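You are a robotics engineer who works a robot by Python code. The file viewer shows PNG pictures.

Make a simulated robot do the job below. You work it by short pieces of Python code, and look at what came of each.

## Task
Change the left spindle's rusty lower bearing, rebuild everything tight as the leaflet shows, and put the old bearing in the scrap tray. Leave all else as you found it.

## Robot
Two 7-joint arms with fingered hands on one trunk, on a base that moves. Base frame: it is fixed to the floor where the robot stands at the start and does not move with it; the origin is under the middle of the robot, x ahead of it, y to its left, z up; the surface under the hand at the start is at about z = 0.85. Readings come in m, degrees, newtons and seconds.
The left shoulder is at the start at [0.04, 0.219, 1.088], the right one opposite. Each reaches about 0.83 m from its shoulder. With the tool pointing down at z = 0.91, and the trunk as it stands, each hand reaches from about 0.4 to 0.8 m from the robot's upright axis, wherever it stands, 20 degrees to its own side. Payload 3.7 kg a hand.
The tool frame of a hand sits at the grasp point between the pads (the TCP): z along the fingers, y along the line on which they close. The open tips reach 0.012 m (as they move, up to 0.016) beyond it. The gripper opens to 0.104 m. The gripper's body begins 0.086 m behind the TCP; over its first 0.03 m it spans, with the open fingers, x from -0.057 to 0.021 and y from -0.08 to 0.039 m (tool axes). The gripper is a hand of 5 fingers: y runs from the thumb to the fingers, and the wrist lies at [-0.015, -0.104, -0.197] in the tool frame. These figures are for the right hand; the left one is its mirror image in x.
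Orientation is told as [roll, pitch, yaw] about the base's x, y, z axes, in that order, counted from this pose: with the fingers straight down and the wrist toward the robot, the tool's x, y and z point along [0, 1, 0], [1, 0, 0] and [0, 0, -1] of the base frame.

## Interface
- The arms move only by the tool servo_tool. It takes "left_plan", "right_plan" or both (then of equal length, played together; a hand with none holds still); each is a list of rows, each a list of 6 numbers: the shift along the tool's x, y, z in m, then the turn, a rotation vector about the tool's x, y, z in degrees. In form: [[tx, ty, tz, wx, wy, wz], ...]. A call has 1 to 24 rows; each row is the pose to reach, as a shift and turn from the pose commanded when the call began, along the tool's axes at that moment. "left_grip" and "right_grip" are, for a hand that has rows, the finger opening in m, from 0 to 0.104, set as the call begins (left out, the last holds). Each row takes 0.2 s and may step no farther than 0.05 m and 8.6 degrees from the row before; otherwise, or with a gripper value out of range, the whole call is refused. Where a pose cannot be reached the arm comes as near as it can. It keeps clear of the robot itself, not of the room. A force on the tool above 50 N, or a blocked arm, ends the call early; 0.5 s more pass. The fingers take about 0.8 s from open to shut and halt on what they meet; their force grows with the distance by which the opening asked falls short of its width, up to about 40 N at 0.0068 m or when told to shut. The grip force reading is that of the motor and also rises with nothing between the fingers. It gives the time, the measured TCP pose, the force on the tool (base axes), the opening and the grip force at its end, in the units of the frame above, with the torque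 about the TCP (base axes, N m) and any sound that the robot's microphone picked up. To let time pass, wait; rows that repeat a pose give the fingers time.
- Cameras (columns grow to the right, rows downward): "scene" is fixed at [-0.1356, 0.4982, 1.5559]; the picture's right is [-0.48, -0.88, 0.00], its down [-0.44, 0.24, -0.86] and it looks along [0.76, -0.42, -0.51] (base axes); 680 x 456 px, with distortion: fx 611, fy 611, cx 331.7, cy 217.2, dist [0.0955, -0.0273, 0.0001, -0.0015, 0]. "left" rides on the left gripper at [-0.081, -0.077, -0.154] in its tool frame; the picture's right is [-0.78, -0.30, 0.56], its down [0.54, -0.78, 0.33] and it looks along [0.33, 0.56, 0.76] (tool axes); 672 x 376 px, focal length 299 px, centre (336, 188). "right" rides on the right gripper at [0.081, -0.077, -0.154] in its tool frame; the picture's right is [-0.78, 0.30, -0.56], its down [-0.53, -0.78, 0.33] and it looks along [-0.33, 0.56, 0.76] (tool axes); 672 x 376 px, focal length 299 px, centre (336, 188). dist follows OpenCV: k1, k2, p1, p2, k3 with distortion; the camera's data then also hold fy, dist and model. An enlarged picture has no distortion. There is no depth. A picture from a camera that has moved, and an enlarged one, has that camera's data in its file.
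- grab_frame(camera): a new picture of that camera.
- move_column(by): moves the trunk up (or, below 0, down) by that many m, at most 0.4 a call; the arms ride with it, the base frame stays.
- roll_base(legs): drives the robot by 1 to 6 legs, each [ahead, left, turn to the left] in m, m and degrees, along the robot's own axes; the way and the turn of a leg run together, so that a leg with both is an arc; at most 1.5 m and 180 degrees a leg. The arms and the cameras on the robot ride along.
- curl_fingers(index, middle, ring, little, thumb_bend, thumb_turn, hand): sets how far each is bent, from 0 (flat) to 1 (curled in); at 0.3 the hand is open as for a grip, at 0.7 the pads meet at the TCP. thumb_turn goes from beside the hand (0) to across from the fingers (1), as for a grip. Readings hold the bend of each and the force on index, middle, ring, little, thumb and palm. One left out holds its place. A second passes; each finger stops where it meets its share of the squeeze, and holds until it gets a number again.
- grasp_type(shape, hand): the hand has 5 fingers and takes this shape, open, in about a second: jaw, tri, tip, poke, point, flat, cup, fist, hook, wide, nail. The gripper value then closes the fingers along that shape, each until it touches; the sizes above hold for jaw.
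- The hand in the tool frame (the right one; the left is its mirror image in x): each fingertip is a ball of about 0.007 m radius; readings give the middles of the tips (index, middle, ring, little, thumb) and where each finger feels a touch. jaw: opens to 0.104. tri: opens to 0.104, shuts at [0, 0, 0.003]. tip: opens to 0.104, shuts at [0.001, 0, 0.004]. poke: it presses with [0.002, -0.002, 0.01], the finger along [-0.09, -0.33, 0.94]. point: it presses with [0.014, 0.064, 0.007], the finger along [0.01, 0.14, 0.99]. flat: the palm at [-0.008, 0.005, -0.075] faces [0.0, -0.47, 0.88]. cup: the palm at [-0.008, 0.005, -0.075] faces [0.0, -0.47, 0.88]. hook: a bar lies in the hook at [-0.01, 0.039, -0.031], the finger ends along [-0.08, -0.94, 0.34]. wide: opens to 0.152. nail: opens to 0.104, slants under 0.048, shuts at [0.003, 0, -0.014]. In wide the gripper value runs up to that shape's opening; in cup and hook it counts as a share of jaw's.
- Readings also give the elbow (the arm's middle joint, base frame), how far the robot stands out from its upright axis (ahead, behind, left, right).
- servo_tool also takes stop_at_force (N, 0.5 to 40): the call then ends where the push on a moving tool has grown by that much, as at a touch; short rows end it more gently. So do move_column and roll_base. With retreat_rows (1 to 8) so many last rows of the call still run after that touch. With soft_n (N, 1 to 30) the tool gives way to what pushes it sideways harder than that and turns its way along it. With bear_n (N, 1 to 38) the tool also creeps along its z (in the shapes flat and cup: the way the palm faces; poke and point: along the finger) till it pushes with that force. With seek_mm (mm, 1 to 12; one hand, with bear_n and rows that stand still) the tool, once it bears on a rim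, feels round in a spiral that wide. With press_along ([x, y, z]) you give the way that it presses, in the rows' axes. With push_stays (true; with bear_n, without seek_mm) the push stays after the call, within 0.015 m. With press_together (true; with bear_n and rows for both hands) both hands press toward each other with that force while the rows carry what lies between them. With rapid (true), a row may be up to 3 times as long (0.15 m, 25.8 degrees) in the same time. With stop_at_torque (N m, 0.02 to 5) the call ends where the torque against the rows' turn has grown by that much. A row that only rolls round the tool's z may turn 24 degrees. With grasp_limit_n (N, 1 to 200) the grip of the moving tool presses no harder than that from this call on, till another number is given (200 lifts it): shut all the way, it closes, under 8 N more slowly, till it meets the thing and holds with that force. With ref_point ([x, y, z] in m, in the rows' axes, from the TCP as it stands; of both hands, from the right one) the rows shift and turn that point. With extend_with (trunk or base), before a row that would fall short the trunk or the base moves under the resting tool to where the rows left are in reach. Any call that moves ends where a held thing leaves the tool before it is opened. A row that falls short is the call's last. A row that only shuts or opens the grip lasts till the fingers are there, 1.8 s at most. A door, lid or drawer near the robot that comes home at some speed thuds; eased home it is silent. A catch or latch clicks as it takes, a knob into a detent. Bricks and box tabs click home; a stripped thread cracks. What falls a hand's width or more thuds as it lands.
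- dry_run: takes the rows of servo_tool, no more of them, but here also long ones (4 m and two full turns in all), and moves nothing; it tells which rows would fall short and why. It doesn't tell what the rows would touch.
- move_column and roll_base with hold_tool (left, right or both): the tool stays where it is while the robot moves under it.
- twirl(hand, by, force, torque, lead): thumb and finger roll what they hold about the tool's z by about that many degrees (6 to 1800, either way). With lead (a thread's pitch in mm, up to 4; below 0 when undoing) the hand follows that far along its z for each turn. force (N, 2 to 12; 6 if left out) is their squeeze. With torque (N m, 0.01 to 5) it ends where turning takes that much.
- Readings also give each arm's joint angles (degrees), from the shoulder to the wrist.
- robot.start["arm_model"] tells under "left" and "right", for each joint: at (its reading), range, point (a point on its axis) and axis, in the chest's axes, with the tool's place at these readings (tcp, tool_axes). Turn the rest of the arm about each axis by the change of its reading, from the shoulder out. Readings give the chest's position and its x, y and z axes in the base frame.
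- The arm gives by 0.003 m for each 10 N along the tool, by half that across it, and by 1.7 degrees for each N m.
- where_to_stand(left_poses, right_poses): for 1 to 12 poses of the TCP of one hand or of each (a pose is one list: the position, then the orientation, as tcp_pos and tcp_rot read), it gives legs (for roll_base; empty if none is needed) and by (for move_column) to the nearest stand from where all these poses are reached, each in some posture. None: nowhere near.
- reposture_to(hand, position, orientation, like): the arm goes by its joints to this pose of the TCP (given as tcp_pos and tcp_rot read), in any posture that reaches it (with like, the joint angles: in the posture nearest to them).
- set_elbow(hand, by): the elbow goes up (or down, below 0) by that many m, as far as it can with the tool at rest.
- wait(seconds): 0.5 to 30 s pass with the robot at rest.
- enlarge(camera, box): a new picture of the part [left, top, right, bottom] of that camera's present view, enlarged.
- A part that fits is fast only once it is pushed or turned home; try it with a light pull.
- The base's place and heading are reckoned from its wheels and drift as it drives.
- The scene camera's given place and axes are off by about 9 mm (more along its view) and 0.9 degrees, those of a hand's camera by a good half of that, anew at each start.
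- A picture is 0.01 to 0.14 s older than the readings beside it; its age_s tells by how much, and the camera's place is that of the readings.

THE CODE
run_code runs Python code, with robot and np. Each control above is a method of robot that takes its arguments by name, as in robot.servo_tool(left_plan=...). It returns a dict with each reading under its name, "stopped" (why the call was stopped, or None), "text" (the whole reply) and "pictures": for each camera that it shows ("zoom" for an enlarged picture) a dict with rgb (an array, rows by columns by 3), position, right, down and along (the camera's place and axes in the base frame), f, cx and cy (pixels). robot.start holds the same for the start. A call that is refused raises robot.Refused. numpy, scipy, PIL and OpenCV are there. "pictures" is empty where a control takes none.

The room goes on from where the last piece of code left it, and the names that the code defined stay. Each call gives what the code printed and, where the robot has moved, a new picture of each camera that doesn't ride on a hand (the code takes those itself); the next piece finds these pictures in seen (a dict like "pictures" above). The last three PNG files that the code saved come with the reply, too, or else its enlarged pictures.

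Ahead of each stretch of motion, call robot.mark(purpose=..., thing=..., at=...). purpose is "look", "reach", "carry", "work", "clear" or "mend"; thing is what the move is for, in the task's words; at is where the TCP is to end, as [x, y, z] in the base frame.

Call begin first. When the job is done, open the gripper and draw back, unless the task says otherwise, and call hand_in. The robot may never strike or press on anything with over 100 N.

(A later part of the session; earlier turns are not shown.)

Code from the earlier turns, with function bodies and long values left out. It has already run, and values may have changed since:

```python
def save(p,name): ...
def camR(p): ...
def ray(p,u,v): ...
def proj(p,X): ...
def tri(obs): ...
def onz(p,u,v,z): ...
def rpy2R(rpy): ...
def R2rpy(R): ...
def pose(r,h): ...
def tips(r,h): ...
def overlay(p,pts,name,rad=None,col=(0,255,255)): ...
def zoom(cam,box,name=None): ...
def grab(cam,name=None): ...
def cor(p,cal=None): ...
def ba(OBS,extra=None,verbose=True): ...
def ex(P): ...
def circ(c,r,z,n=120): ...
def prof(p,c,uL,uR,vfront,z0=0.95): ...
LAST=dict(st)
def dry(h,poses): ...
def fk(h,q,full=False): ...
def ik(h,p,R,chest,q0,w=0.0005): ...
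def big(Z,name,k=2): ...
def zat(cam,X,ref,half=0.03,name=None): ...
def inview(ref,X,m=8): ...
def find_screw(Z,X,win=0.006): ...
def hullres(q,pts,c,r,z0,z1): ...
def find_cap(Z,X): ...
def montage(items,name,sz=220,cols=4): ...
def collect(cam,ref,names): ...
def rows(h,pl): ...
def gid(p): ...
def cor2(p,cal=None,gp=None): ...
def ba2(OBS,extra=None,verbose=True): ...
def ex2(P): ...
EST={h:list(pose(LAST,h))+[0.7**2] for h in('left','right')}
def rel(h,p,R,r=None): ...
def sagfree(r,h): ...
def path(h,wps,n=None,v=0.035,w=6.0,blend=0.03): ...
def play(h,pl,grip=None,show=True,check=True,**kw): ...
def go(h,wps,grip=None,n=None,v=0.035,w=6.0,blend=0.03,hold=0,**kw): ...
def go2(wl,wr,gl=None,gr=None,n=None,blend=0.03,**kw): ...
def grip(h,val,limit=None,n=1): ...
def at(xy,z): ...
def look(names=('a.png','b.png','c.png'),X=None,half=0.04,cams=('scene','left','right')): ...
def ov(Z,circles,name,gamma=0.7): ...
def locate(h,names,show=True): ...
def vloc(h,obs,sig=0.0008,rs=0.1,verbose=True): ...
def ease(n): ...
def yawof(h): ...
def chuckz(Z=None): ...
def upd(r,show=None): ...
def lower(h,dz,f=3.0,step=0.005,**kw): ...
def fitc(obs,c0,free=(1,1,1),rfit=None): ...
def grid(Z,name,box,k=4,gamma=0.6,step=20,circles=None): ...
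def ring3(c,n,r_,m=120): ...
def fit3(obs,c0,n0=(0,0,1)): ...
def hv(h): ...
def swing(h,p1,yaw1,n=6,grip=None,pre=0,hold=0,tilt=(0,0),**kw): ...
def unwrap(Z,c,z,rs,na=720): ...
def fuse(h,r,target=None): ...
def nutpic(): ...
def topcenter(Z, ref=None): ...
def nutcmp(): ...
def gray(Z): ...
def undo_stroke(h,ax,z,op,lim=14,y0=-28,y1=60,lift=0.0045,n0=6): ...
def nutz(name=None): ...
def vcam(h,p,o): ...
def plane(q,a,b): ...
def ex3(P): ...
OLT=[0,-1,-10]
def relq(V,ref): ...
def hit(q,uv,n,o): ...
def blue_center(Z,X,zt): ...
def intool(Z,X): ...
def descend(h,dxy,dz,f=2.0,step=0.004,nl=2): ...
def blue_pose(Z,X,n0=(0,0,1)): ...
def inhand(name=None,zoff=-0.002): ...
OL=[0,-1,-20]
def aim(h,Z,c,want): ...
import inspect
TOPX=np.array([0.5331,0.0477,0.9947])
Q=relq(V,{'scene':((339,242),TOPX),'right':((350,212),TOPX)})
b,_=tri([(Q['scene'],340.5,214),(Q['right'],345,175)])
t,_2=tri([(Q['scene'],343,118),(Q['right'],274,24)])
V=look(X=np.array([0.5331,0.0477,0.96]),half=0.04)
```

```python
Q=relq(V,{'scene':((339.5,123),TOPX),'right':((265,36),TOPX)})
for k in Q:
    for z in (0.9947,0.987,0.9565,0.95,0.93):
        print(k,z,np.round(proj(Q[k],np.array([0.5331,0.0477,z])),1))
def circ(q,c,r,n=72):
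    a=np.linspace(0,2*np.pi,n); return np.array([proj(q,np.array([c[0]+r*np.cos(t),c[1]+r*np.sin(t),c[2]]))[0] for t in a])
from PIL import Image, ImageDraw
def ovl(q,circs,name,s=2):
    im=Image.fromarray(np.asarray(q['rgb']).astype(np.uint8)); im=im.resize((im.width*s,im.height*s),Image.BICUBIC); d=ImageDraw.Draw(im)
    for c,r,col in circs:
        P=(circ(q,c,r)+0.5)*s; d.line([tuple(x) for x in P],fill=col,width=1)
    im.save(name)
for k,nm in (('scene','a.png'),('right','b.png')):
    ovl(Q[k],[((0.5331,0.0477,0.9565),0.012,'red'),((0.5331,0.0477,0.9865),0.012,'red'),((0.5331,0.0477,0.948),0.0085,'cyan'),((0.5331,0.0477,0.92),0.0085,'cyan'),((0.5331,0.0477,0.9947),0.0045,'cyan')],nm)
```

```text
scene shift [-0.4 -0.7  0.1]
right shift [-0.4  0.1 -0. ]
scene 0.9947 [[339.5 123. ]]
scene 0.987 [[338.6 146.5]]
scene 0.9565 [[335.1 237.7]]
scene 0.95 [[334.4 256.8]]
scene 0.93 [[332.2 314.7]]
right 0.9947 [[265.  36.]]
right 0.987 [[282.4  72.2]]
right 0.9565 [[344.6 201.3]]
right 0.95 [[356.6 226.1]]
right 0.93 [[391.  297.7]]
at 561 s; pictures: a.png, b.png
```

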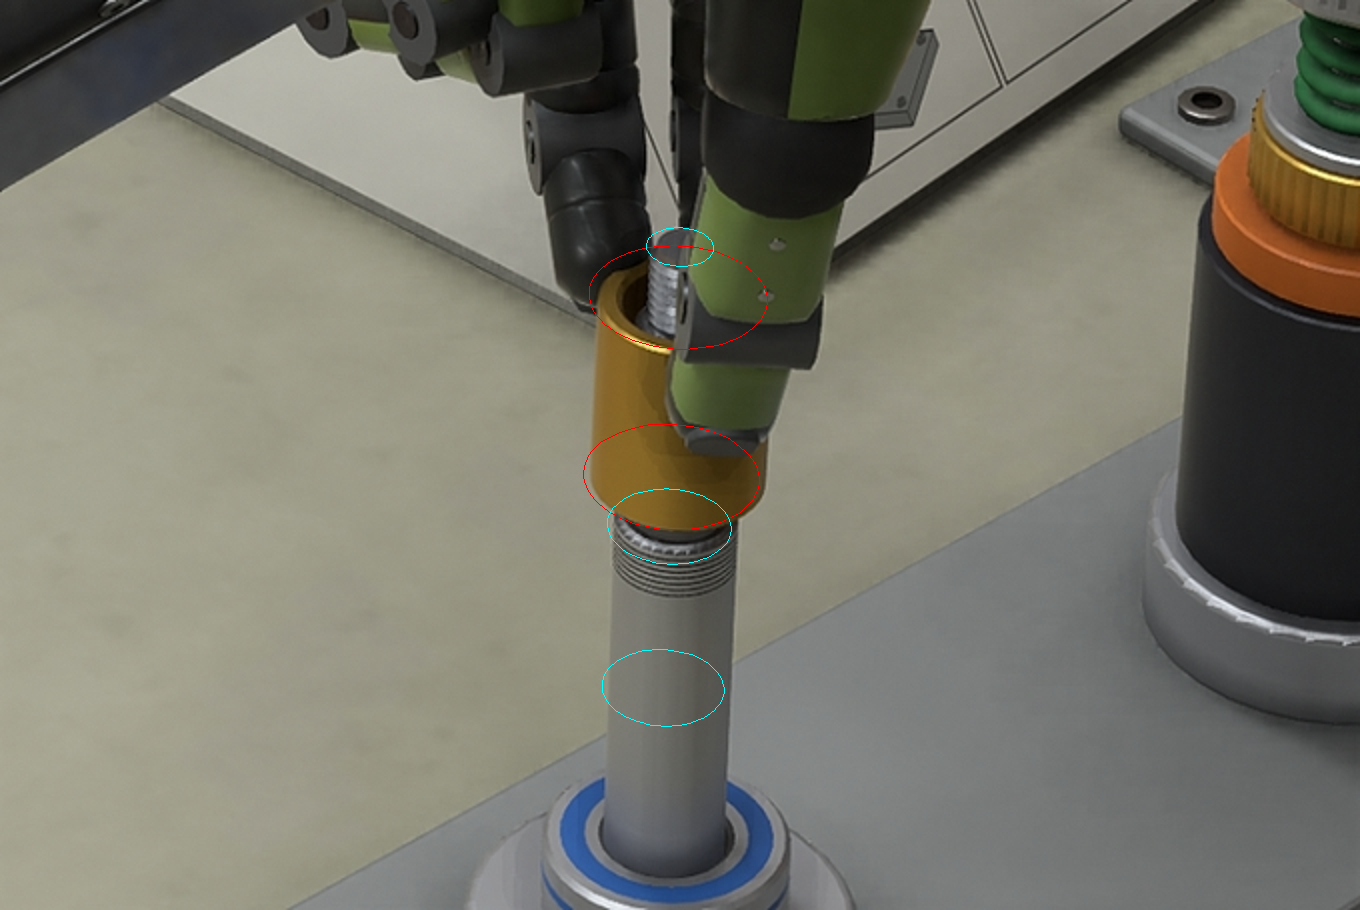

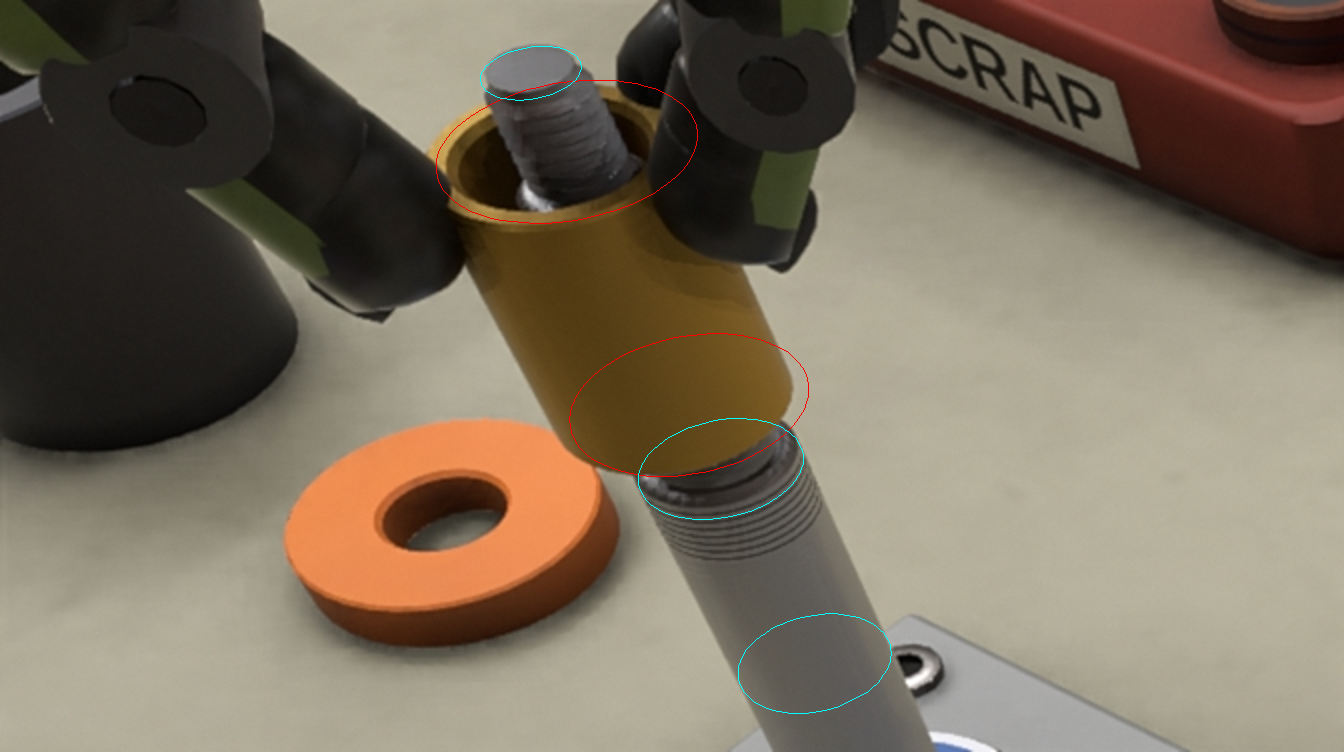

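```python
r=descend('left',np.array([0.0011,-0.0006]),0.066,f=3.0,step=0.004,nl=1)
V=look(X=np.array([0.5331,0.0477,0.93]),half=0.05)
```

```text
L t 565.4 [0.5328, 0.0481, 0.9254] [0.2, -1.0, -19.9] F [-0.2, -0.2, 0.3] T [-0.03, 0.01, 0.0] open 0.0146 ff [5.1, 3.9, 0.1, 0.0, 8.5, 0.0] touch [[-0.0068, 0.0087, 0.0037], [0.0065, 0.0088, 0.0042], None, None, [0.0002, -0.0127, 0.003]]
STOPPED: stopped in row 17 (left hand): the force on the tool changed by as much as was asked; the commanded pose now lies on the row's line, as far along as t
at 565 s; pictures: scene, a.png, b.png, c.png
```

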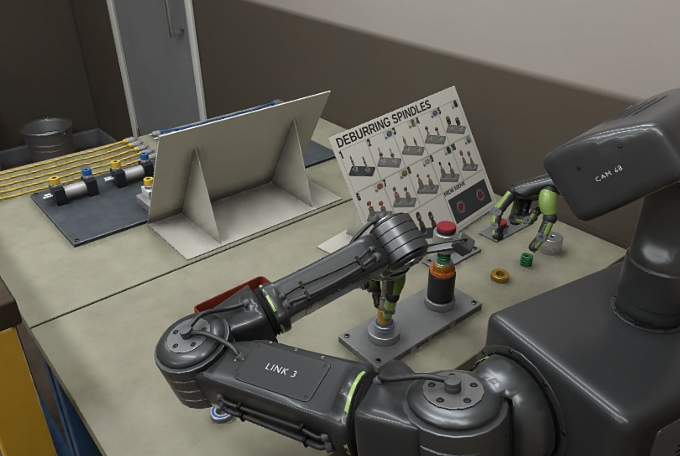

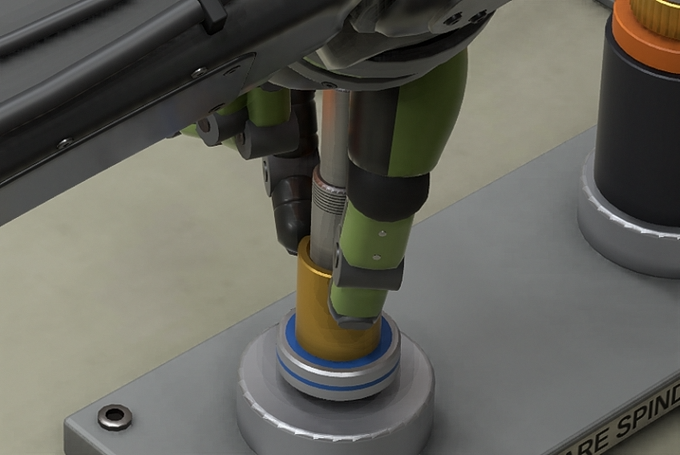

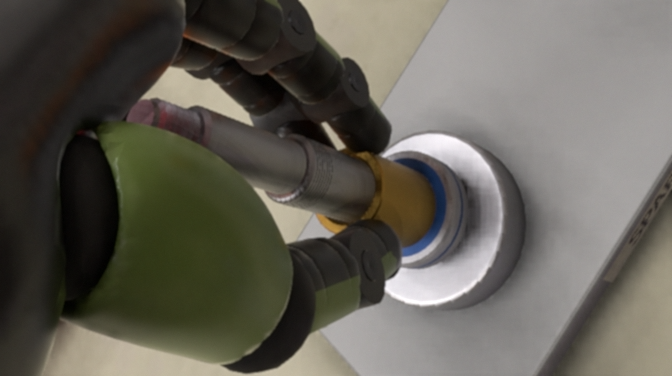

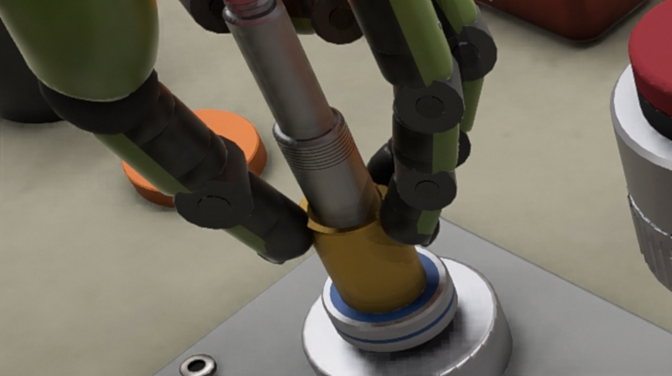

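```python
robot.mark(purpose='clear',thing='brass spacer',at=[0.533,0.048,1.03])
r=grip('left',0.052)
p=EST['left'][0].copy()
robot.mark(purpose='reach',thing='upper bearing',at=[0.5208,0.3456,0.862])
r=go('left',[(at(p[:2],1.035),OL),(np.array([0.523,0.30,1.0]),[0,-1,-3]),(np.array([0.5208,0.3456,0.895]),[0,-1,0])],hold=1)
V=look(X=np.array([0.5208,0.3456,0.865]),half=0.045,cams=('scene','left'))
```

```text
L t 566.9 [0.5331, 0.0484, 0.9253] [0.2, -1.1, -19.9] F [0.14, -0.05, 0.41] T [0.0, 0.01, -0.02] open 0.0521 ff [0.0, 0.0, 0.0, 0.1, 0.0, 0.1] touch None
  tips [-0.0083, 0.0336, 0.0041] [-0.0005, -0.0338, 0.0031]
L t 571.6 [0.5212, 0.345, 0.8952] [0.2, -0.9, 0.1] F [1.0, 0.2, -0.1] T [0.02, 0.03, 0.01] open 0.0521 ff [0.0, 0.0, 0.0, 0.1, 0.0, 0.1] touch None
at 572 s; pictures: scene, a.png, b.png
```

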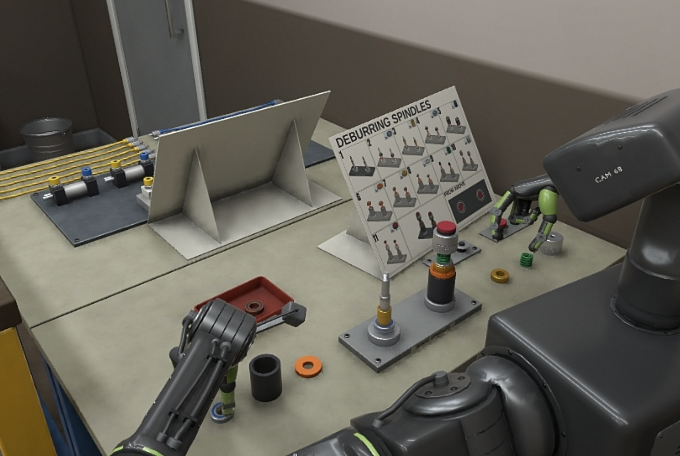

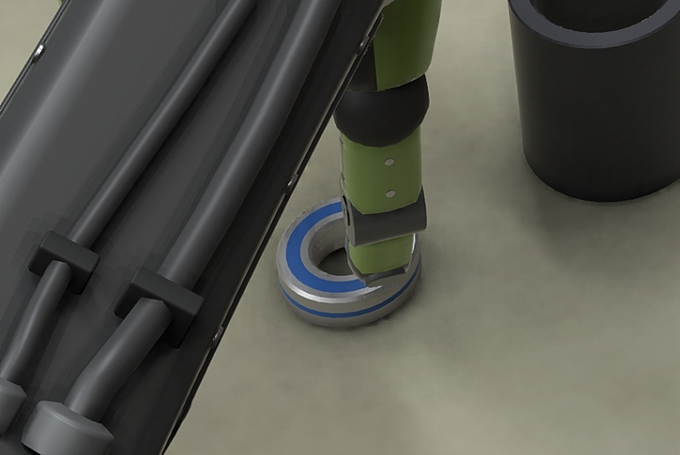

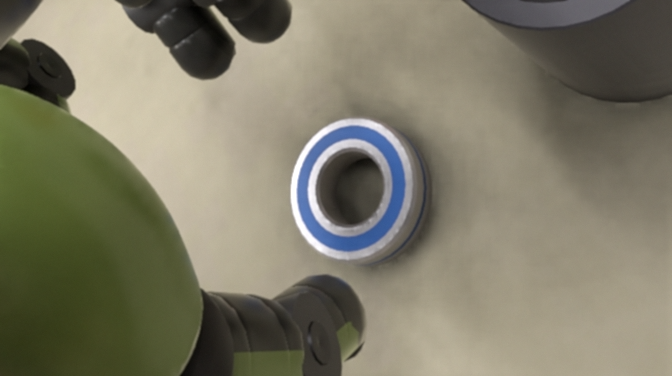

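```python
c,rr,e=blue_center(V['left'],np.array([0.5208,0.3456,0.860]),0.860); print(c,rr,e)
print(blue_pose(V['left'],np.array([0.5208,0.3456,0.860])))
w=aim('left',V['left'],c,(-0.0013,0.0012))
print(EST['left'][0])
```

```text
[0.5215 0.3446 0.86  ] 14.83 0.05
(array([0.522 , 0.3451, 0.859 ]), array([0.0043, 0.0038, 1.    ]), np.float64(11.9), 0.093)
in tool [-1.6  0.4 36.1] shift [ -0.3  -0.3 -33.1]
[0.5209 0.3455 0.895 ]
at 572 s; pictures: none, as the robot has not moved
```

```python
r=descend('left',w,0.038,f=2.0,step=0.005)
r=grip('left',0.0,limit=10)
V=look(X=np.array([0.5208,0.3456,0.86]),half=0.035,cams=('scene','left'))
c,nn=inhand()
```

```text
L t 573.9 [0.5203, 0.3455, 0.8625] [0.2, -0.8, 0.1] F [-0.1, 0.2, 0.1] T [-0.03, -0.01, 0.02] open 0.052 ff [0.0, 0.0, 0.0, 0.0, 0.0, 0.0] touch None
STOPPED: stopped in row 8 (left hand): the force on the tool changed by as much as was asked; the commanded pose now lies on the row's line, as far along as th
L t 575.4 [0.5203, 0.3454, 0.8627] [0.2, -0.9, 0.1] F [-0.1, 0.07, 0.2] T [0.02, 0.0, 0.0] open 0.0288 ff [2.2, 3.0, 0.0, 0.0, 5.5, 0.0] touch [[-0.0066, 0.0151, 0.0036], [0.0065, 0.0152, 0.0045], None, None, [-0.0003, -0.0177, 0.0032]]
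  tips [-0.009, 0.0207, 0.0036] [0.0002, -0.024, 0.003]
top centre in tool [-1.9  0.8  2.5] normal in tool [ 0.001  0.018 -1.   ] normal world [ 0.003 -0.     1.   ] 11.66 0.051
at 575 s; pictures: scene, a.png, b.png
```

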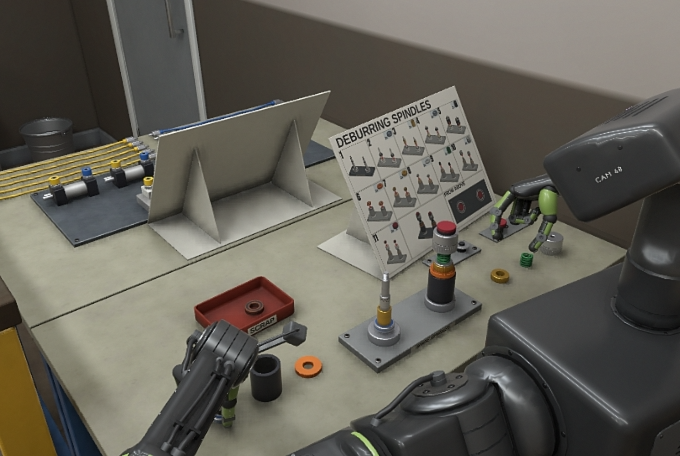

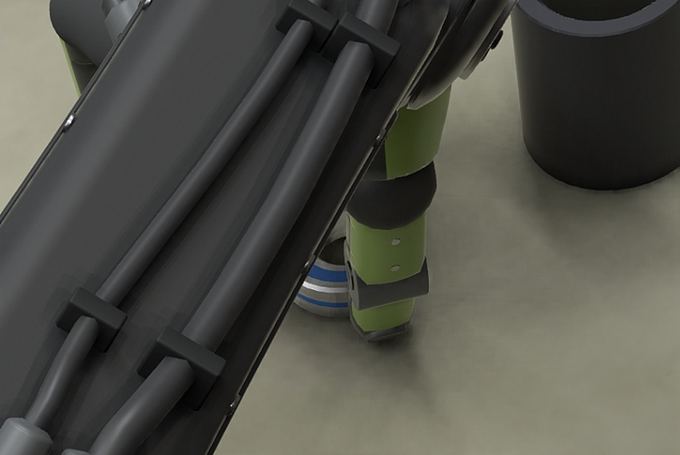

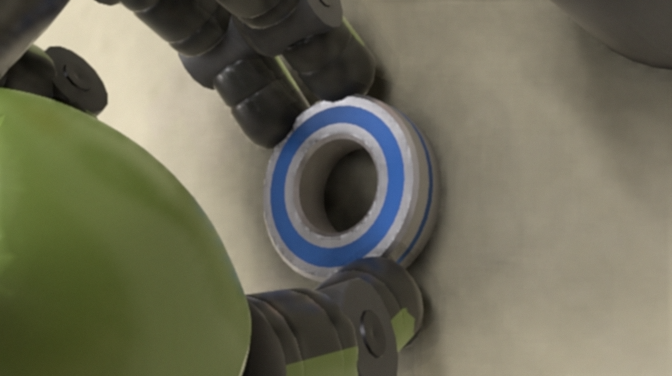

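```python
robot.mark(purpose='carry',thing='upper bearing onto the left spindle shaft',at=[0.5333,0.048,0.936])
p=EST['left'][0].copy(); Rk=EST['left'][1].copy()
r=play('left',[(p+[0,0,z],Rk) for z in (0.003,0.009,0.018)])
c,nn=inhand('a.png')
```

```text
L t 576.4 [0.522, 0.3443, 0.8798] [0.2, -0.9, 0.1] F [-0.3, 0.1, -0.4] T [0.01, -0.03, 0.02] open 0.0279 ff [3.1, 4.0, 0.0, 0.1, 6.7, 0.0] touch [[-0.0058, 0.0154, 0.0038], [0.0058, 0.015, 0.0041], None, None, [0.0003, -0.0178, 0.0031]]
top centre in tool [-1.7  1.1  3. ] normal in tool [-0.017  0.018 -1.   ] normal world [ 0.003 -0.018  1.   ] 11.69 0.051
at 576 s; pictures: scene, a.png
```

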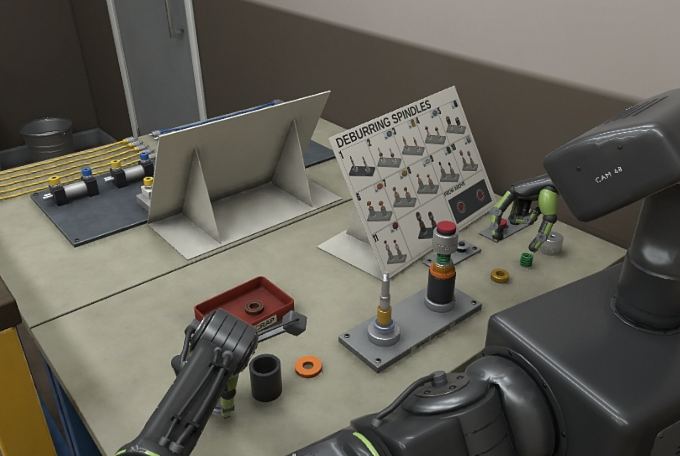

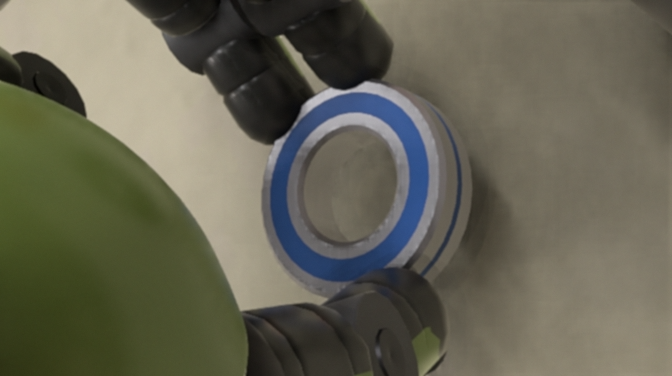

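```python
r=go('left',[(np.array([0.521,0.335,0.95]),[0,-1,-2]),(np.array([0.533,0.12,1.03]),[0,-1,-17]),(np.array([0.5332,0.0484,1.032]),OL),(np.array([0.5332,0.0484,1.012]),OL)],v=0.03,blend=0.02,hold=1)
c,nn=inhand()
V=look(X=np.array([0.5331,0.0477,0.995]),half=0.04)
```

```text
L t 581.2 [0.5324, 0.0499, 1.0116] [0.0, -0.9, -20.2] F [0.3, 0.2, -0.4] T [0.02, -0.02, -0.02] open 0.0271 ff [2.6, 3.1, 0.0, 0.0, 6.3, 0.1] touch [[-0.007, 0.0153, 0.004], [0.0069, 0.0151, 0.0033], None, None, [-0.0008, -0.018, 0.0035]]
top centre in tool [-1.7  1.1  2.9] normal in tool [ 0.015  0.022 -1.   ] normal world [0.012 0.017 1.   ] 11.69 0.05
at 581 s; pictures: scene, a.png, b.png, c.png
```

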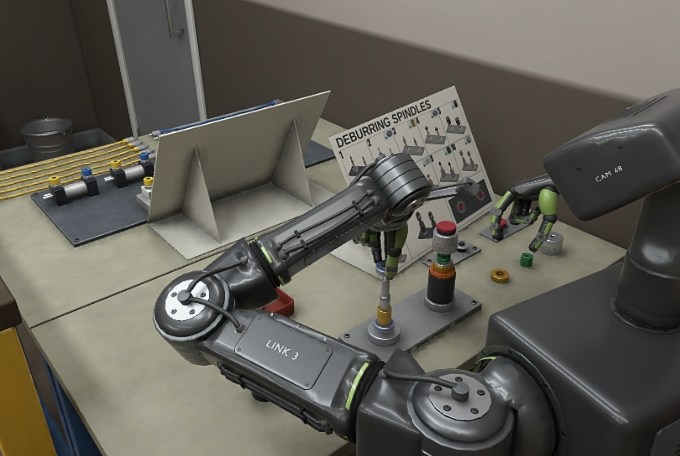

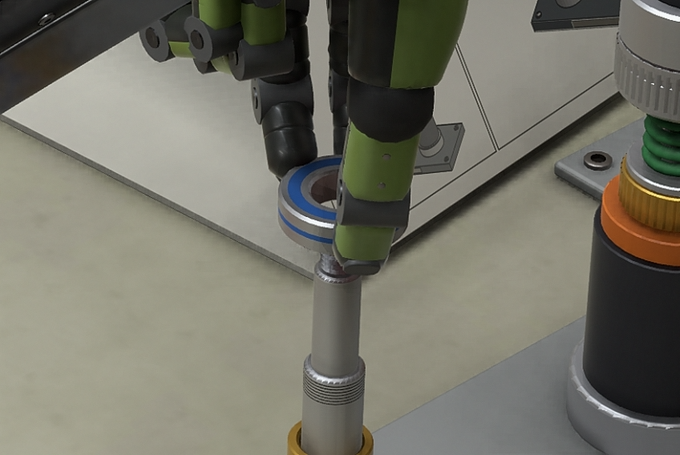

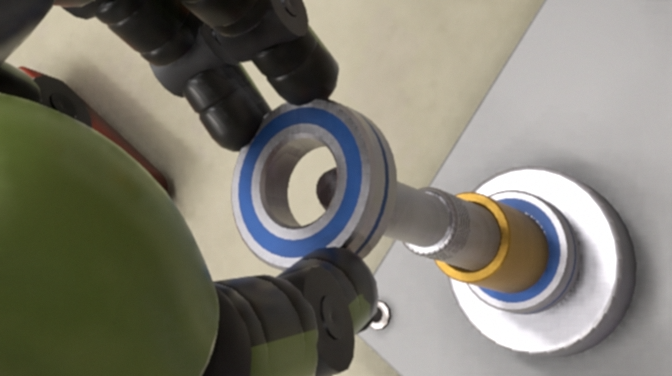

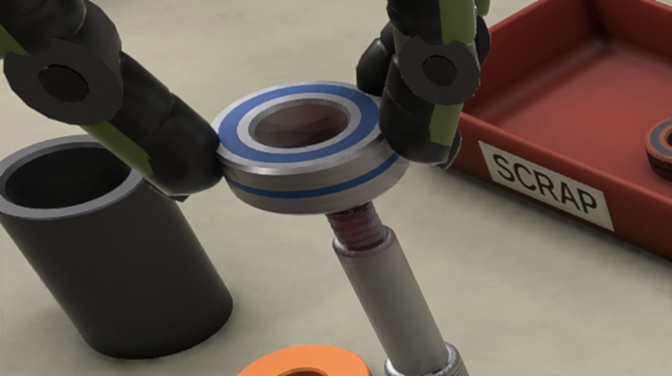

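```python
Q=relq(V,{'scene':((337.5,269),np.array([0.5331,0.0477,0.9815])),'right':((364,243),np.array([0.5331,0.0477,0.9815]))})
zt=1.0116-0.003
for k,nm in (('scene','a.png'),('right','b.png')):
    ovl(Q[k],[((0.5331,0.0477,zt),0.01495,'red'),((0.5331,0.0477,zt-0.0095),0.0175,'red'),((0.5331,0.0477,0.948),0.0085,'cyan'),((0.5331,0.0477,0.9805),0.0066,'cyan')],nm)
```

```text
scene shift [-0.2  0.1 -0.3]
right shift [-0.3  0.1 -0. ]
at 581 s; pictures: a.png, b.png
```

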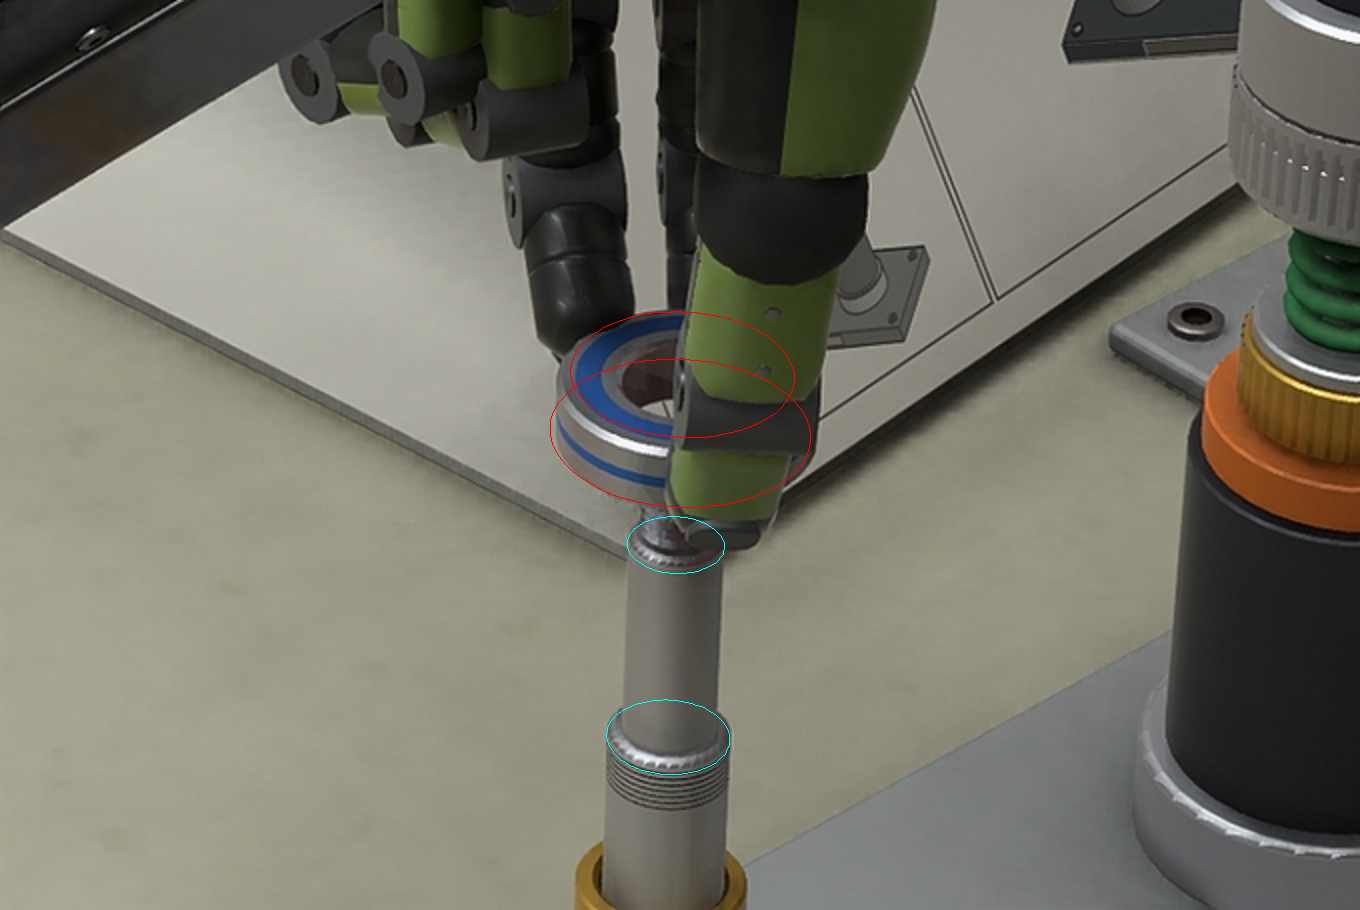

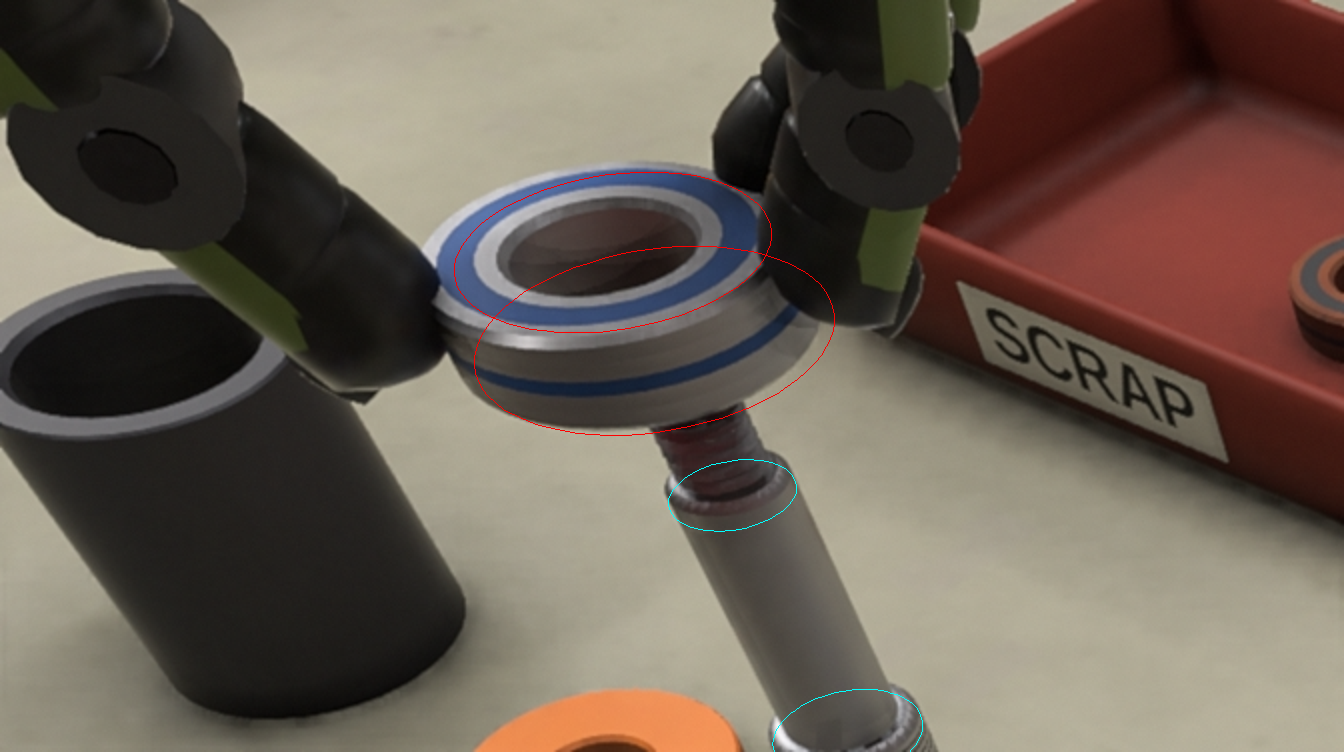

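```python
r=descend('left',np.array([0.0014,0.0]),0.044,f=2.5,step=0.005)
V=look(X=np.array([0.5331,0.0477,0.96]),half=0.04,cams=('scene','right'))
def chk(V,zt,circs,cy=((0.948,0.0085),(0.9805,0.0066),(0.9947,0.0045)),shift={'scene':(-0.2,0.1,-0.3),'right':(-0.4,0.1,0)}):
    for k,nm in zip(V,('a.png','b.png','c.png')):
        q=dict(cor2(V[k])); q['position']=q['position']+np.array(shift.get(k,(0,0,0)))/1000
        ovl(q,[((0.5331,0.0477,zt+dz),rr,'red') for dz,rr in circs]+[((0.5331,0.0477,z),rr,'cyan') for z,rr in cy],nm)
chk(V,LAST['left_tcp_pos'][2]-0.003,[(0,0.01495),(-0.0095,0.0175)])
```

```text
L t 583.5 [0.5333, 0.0493, 0.9677] [-0.1, -0.9, -20.3] F [0.1, -0.7, -1.0] T [0.04, 0.0, -0.05] open 0.0273 ff [3.6, 3.4, 0.0, 0.0, 6.7, 0.1] touch [[-0.0064, 0.0159, 0.004], [0.0065, 0.0147, 0.0038], None, None, [0.0001, -0.0187, 0.0036]]
at 584 s; pictures: scene, a.png, b.png
```

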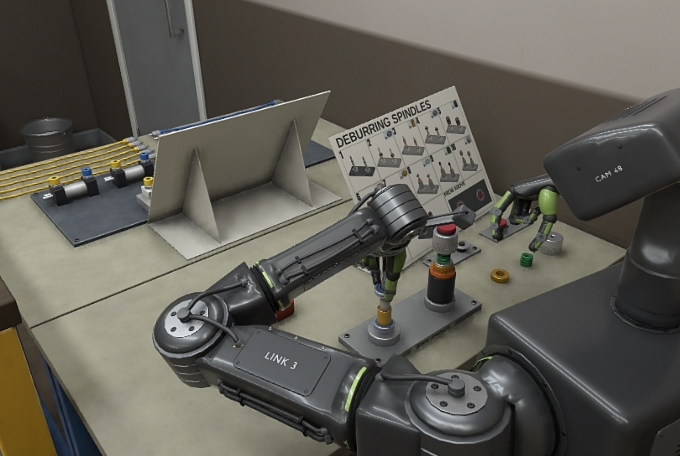

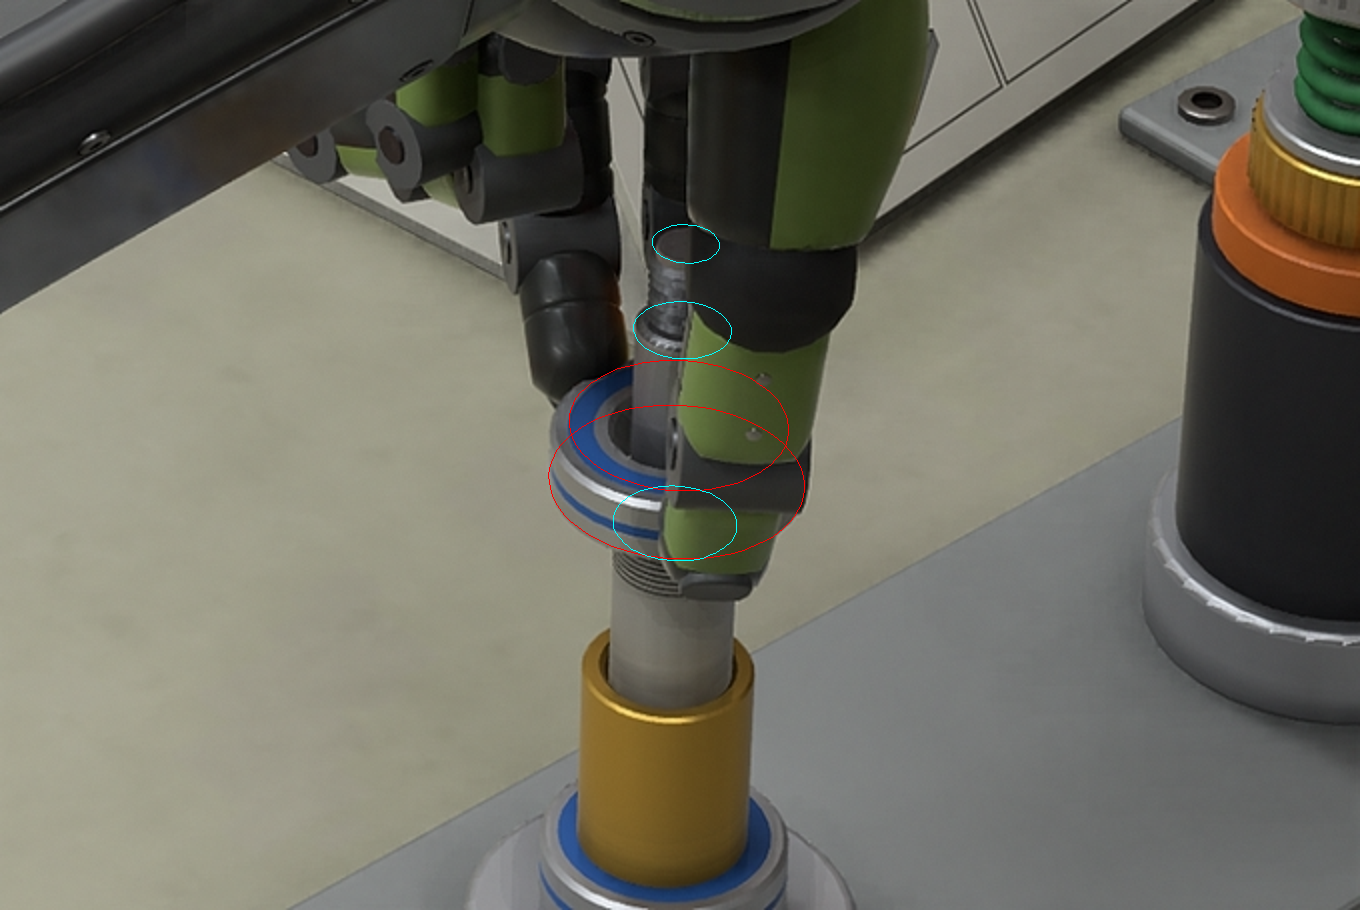

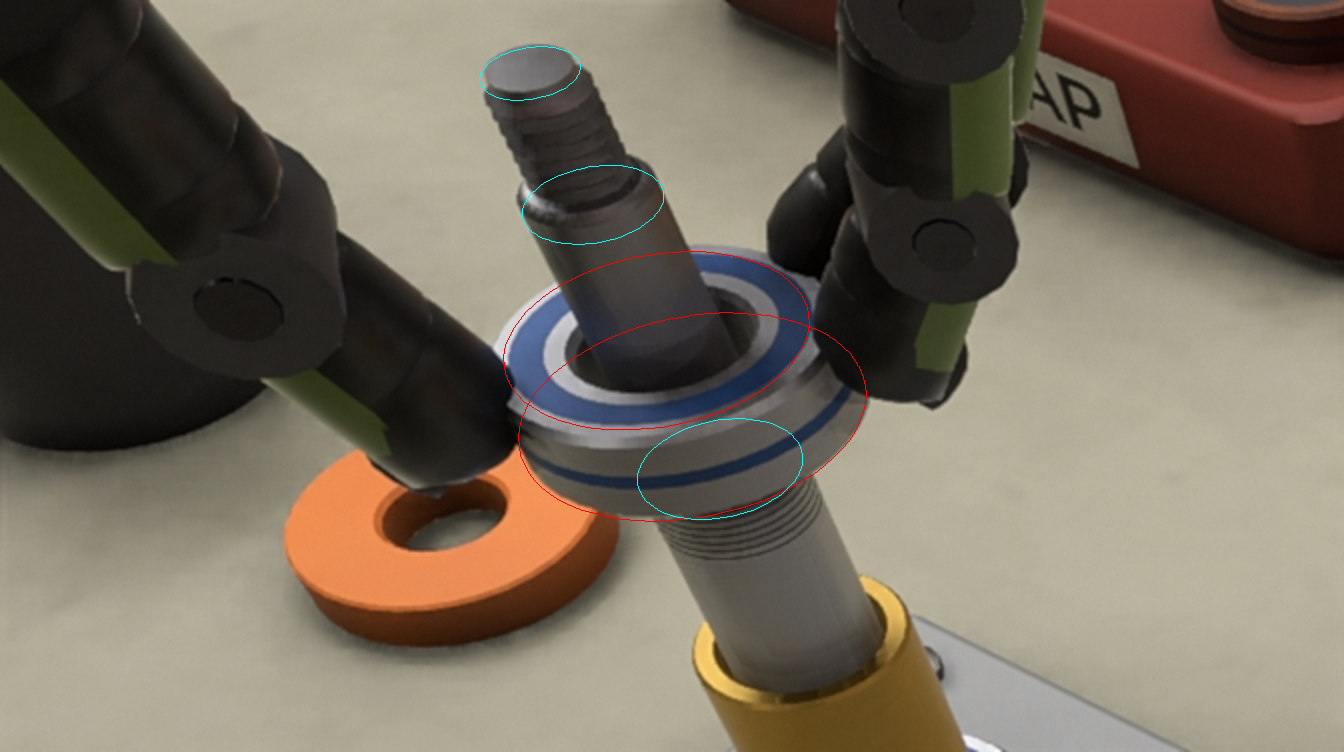

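```python
r=descend('left',np.array([0.0,-0.0002]),0.037,f=3.0,step=0.004)
V=look(X=np.array([0.5331,0.0477,0.935]),half=0.04,cams=('scene','right'))
chk(V,0.9337,[(0,0.01495),(-0.0095,0.0175)])
```

```text
L t 586.1 [0.535, 0.049, 0.9357] [-0.1, -0.9, -20.2] F [-0.1, 0.3, 0.1] T [0.02, 0.01, 0.0] open 0.0284 ff [4.4, 4.9, 0.0, 0.1, 7.9, 0.1] touch [[-0.0068, 0.0148, 0.0031], [0.0052, 0.015, 0.0038], None, None, [0.0004, -0.0186, 0.0033]]
STOPPED: stopped in row 10 (left hand): the force on the tool changed by as much as was asked; the commanded pose now lies on the row's line, as far along as t
at 586 s; pictures: scene, a.png, b.png
```

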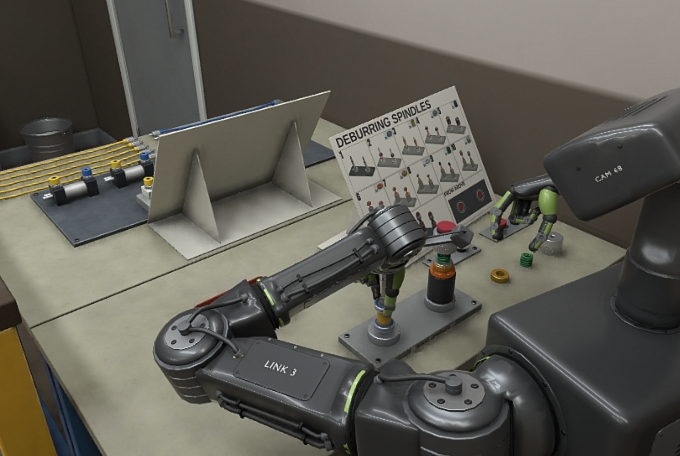

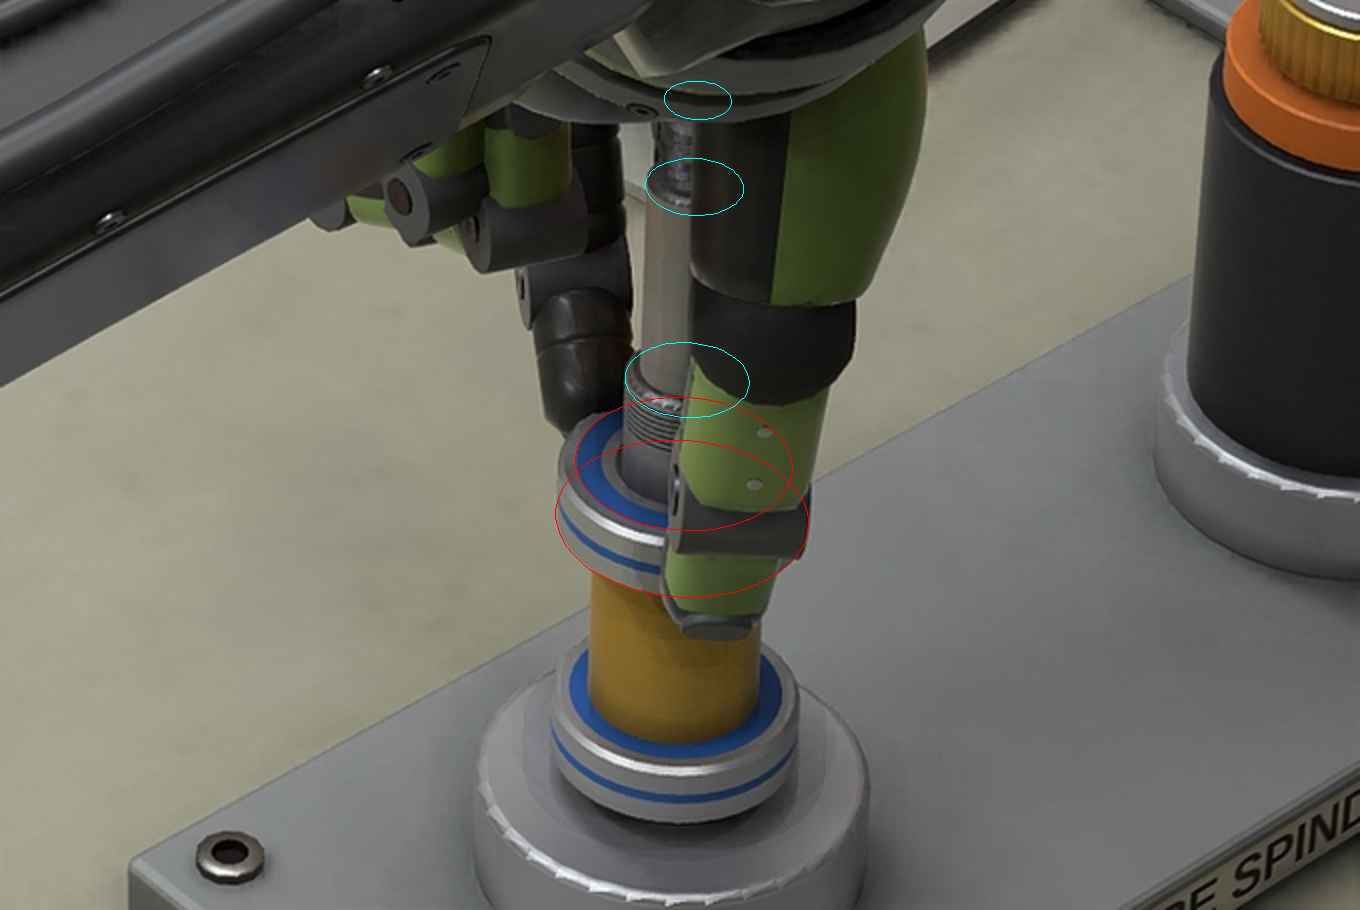

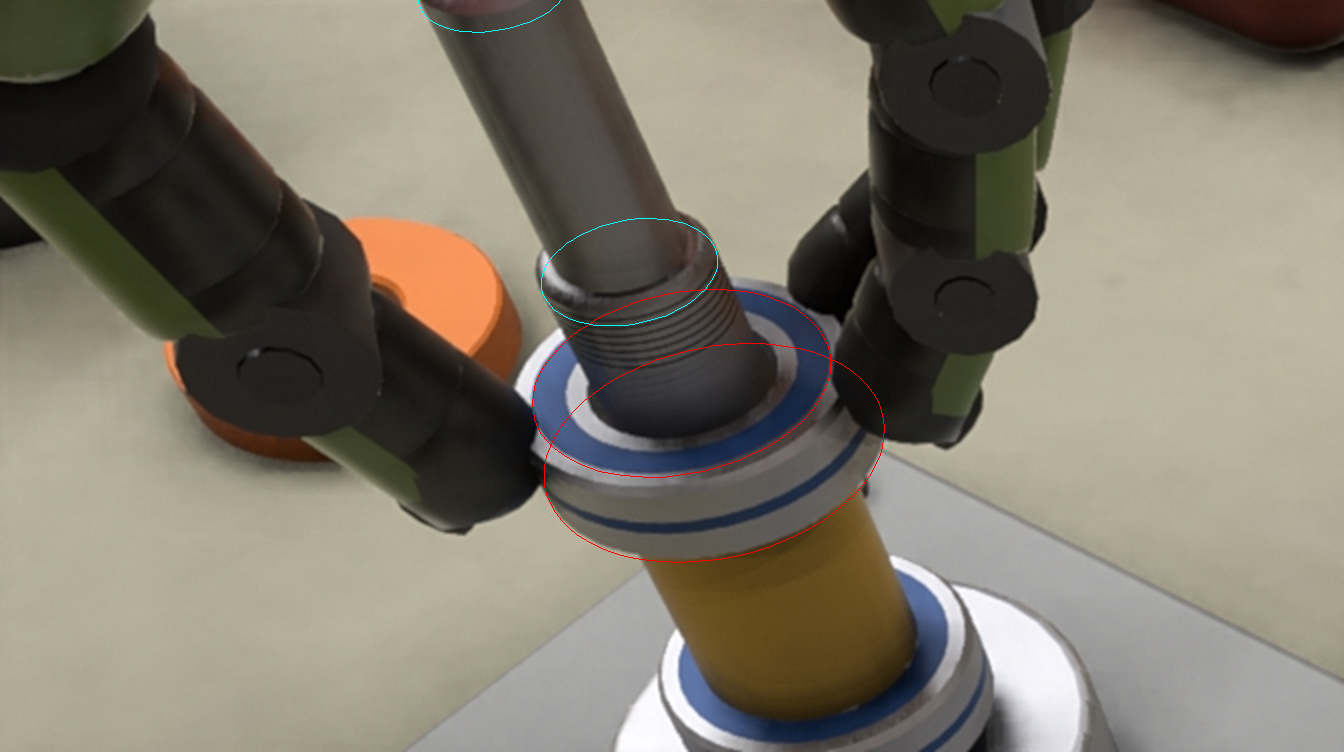

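```python
robot.mark(purpose='clear',thing='upper bearing',at=[0.533,0.048,1.03])
r=grip('left',0.064)
p=EST['left'][0].copy()
robot.mark(purpose='reach',thing='black sleeve',at=[0.530,0.2677,0.902])
r=go('left',[(at(p[:2],1.035),OL),(np.array([0.531,0.235,1.01]),[0,-1,-12]),(np.array([0.5302,0.2676,0.935]),OLT)],hold=1)
V=look(X=np.array([0.530,0.2675,0.9]),half=0.05,cams=('scene','left'))
q=cor2(V['left']); ovl(q,[((0.530,0.2675,0.903),0.024,'red'),((0.530,0.2675,0.903),0.018,'red'),((0.530,0.2675,0.85),0.024,'cyan')],'c.png')
```

```text
L t 587.6 [0.5351, 0.0491, 0.9358] [-0.1, -0.9, -20.2] F [-0.16, 0.01, 0.08] T [0.02, -0.02, -0.01] open 0.0648 ff [0.0, 0.1, 0.0, 0.0, 0.1, 0.1] touch None
  tips [-0.0086, 0.0392, 0.0038] [0.0006, -0.0402, 0.0028]
L t 591.6 [0.5282, 0.2668, 0.9348] [0.1, -0.9, -10.1] F [-0.6, 0.7, -0.1] T [-0.02, -0.03, 0.01] open 0.0648 ff [0.1, 0.0, 0.0, 0.0, 0.0, 0.0] touch None
at 592 s; pictures: scene, a.png, b.png, c.png
```

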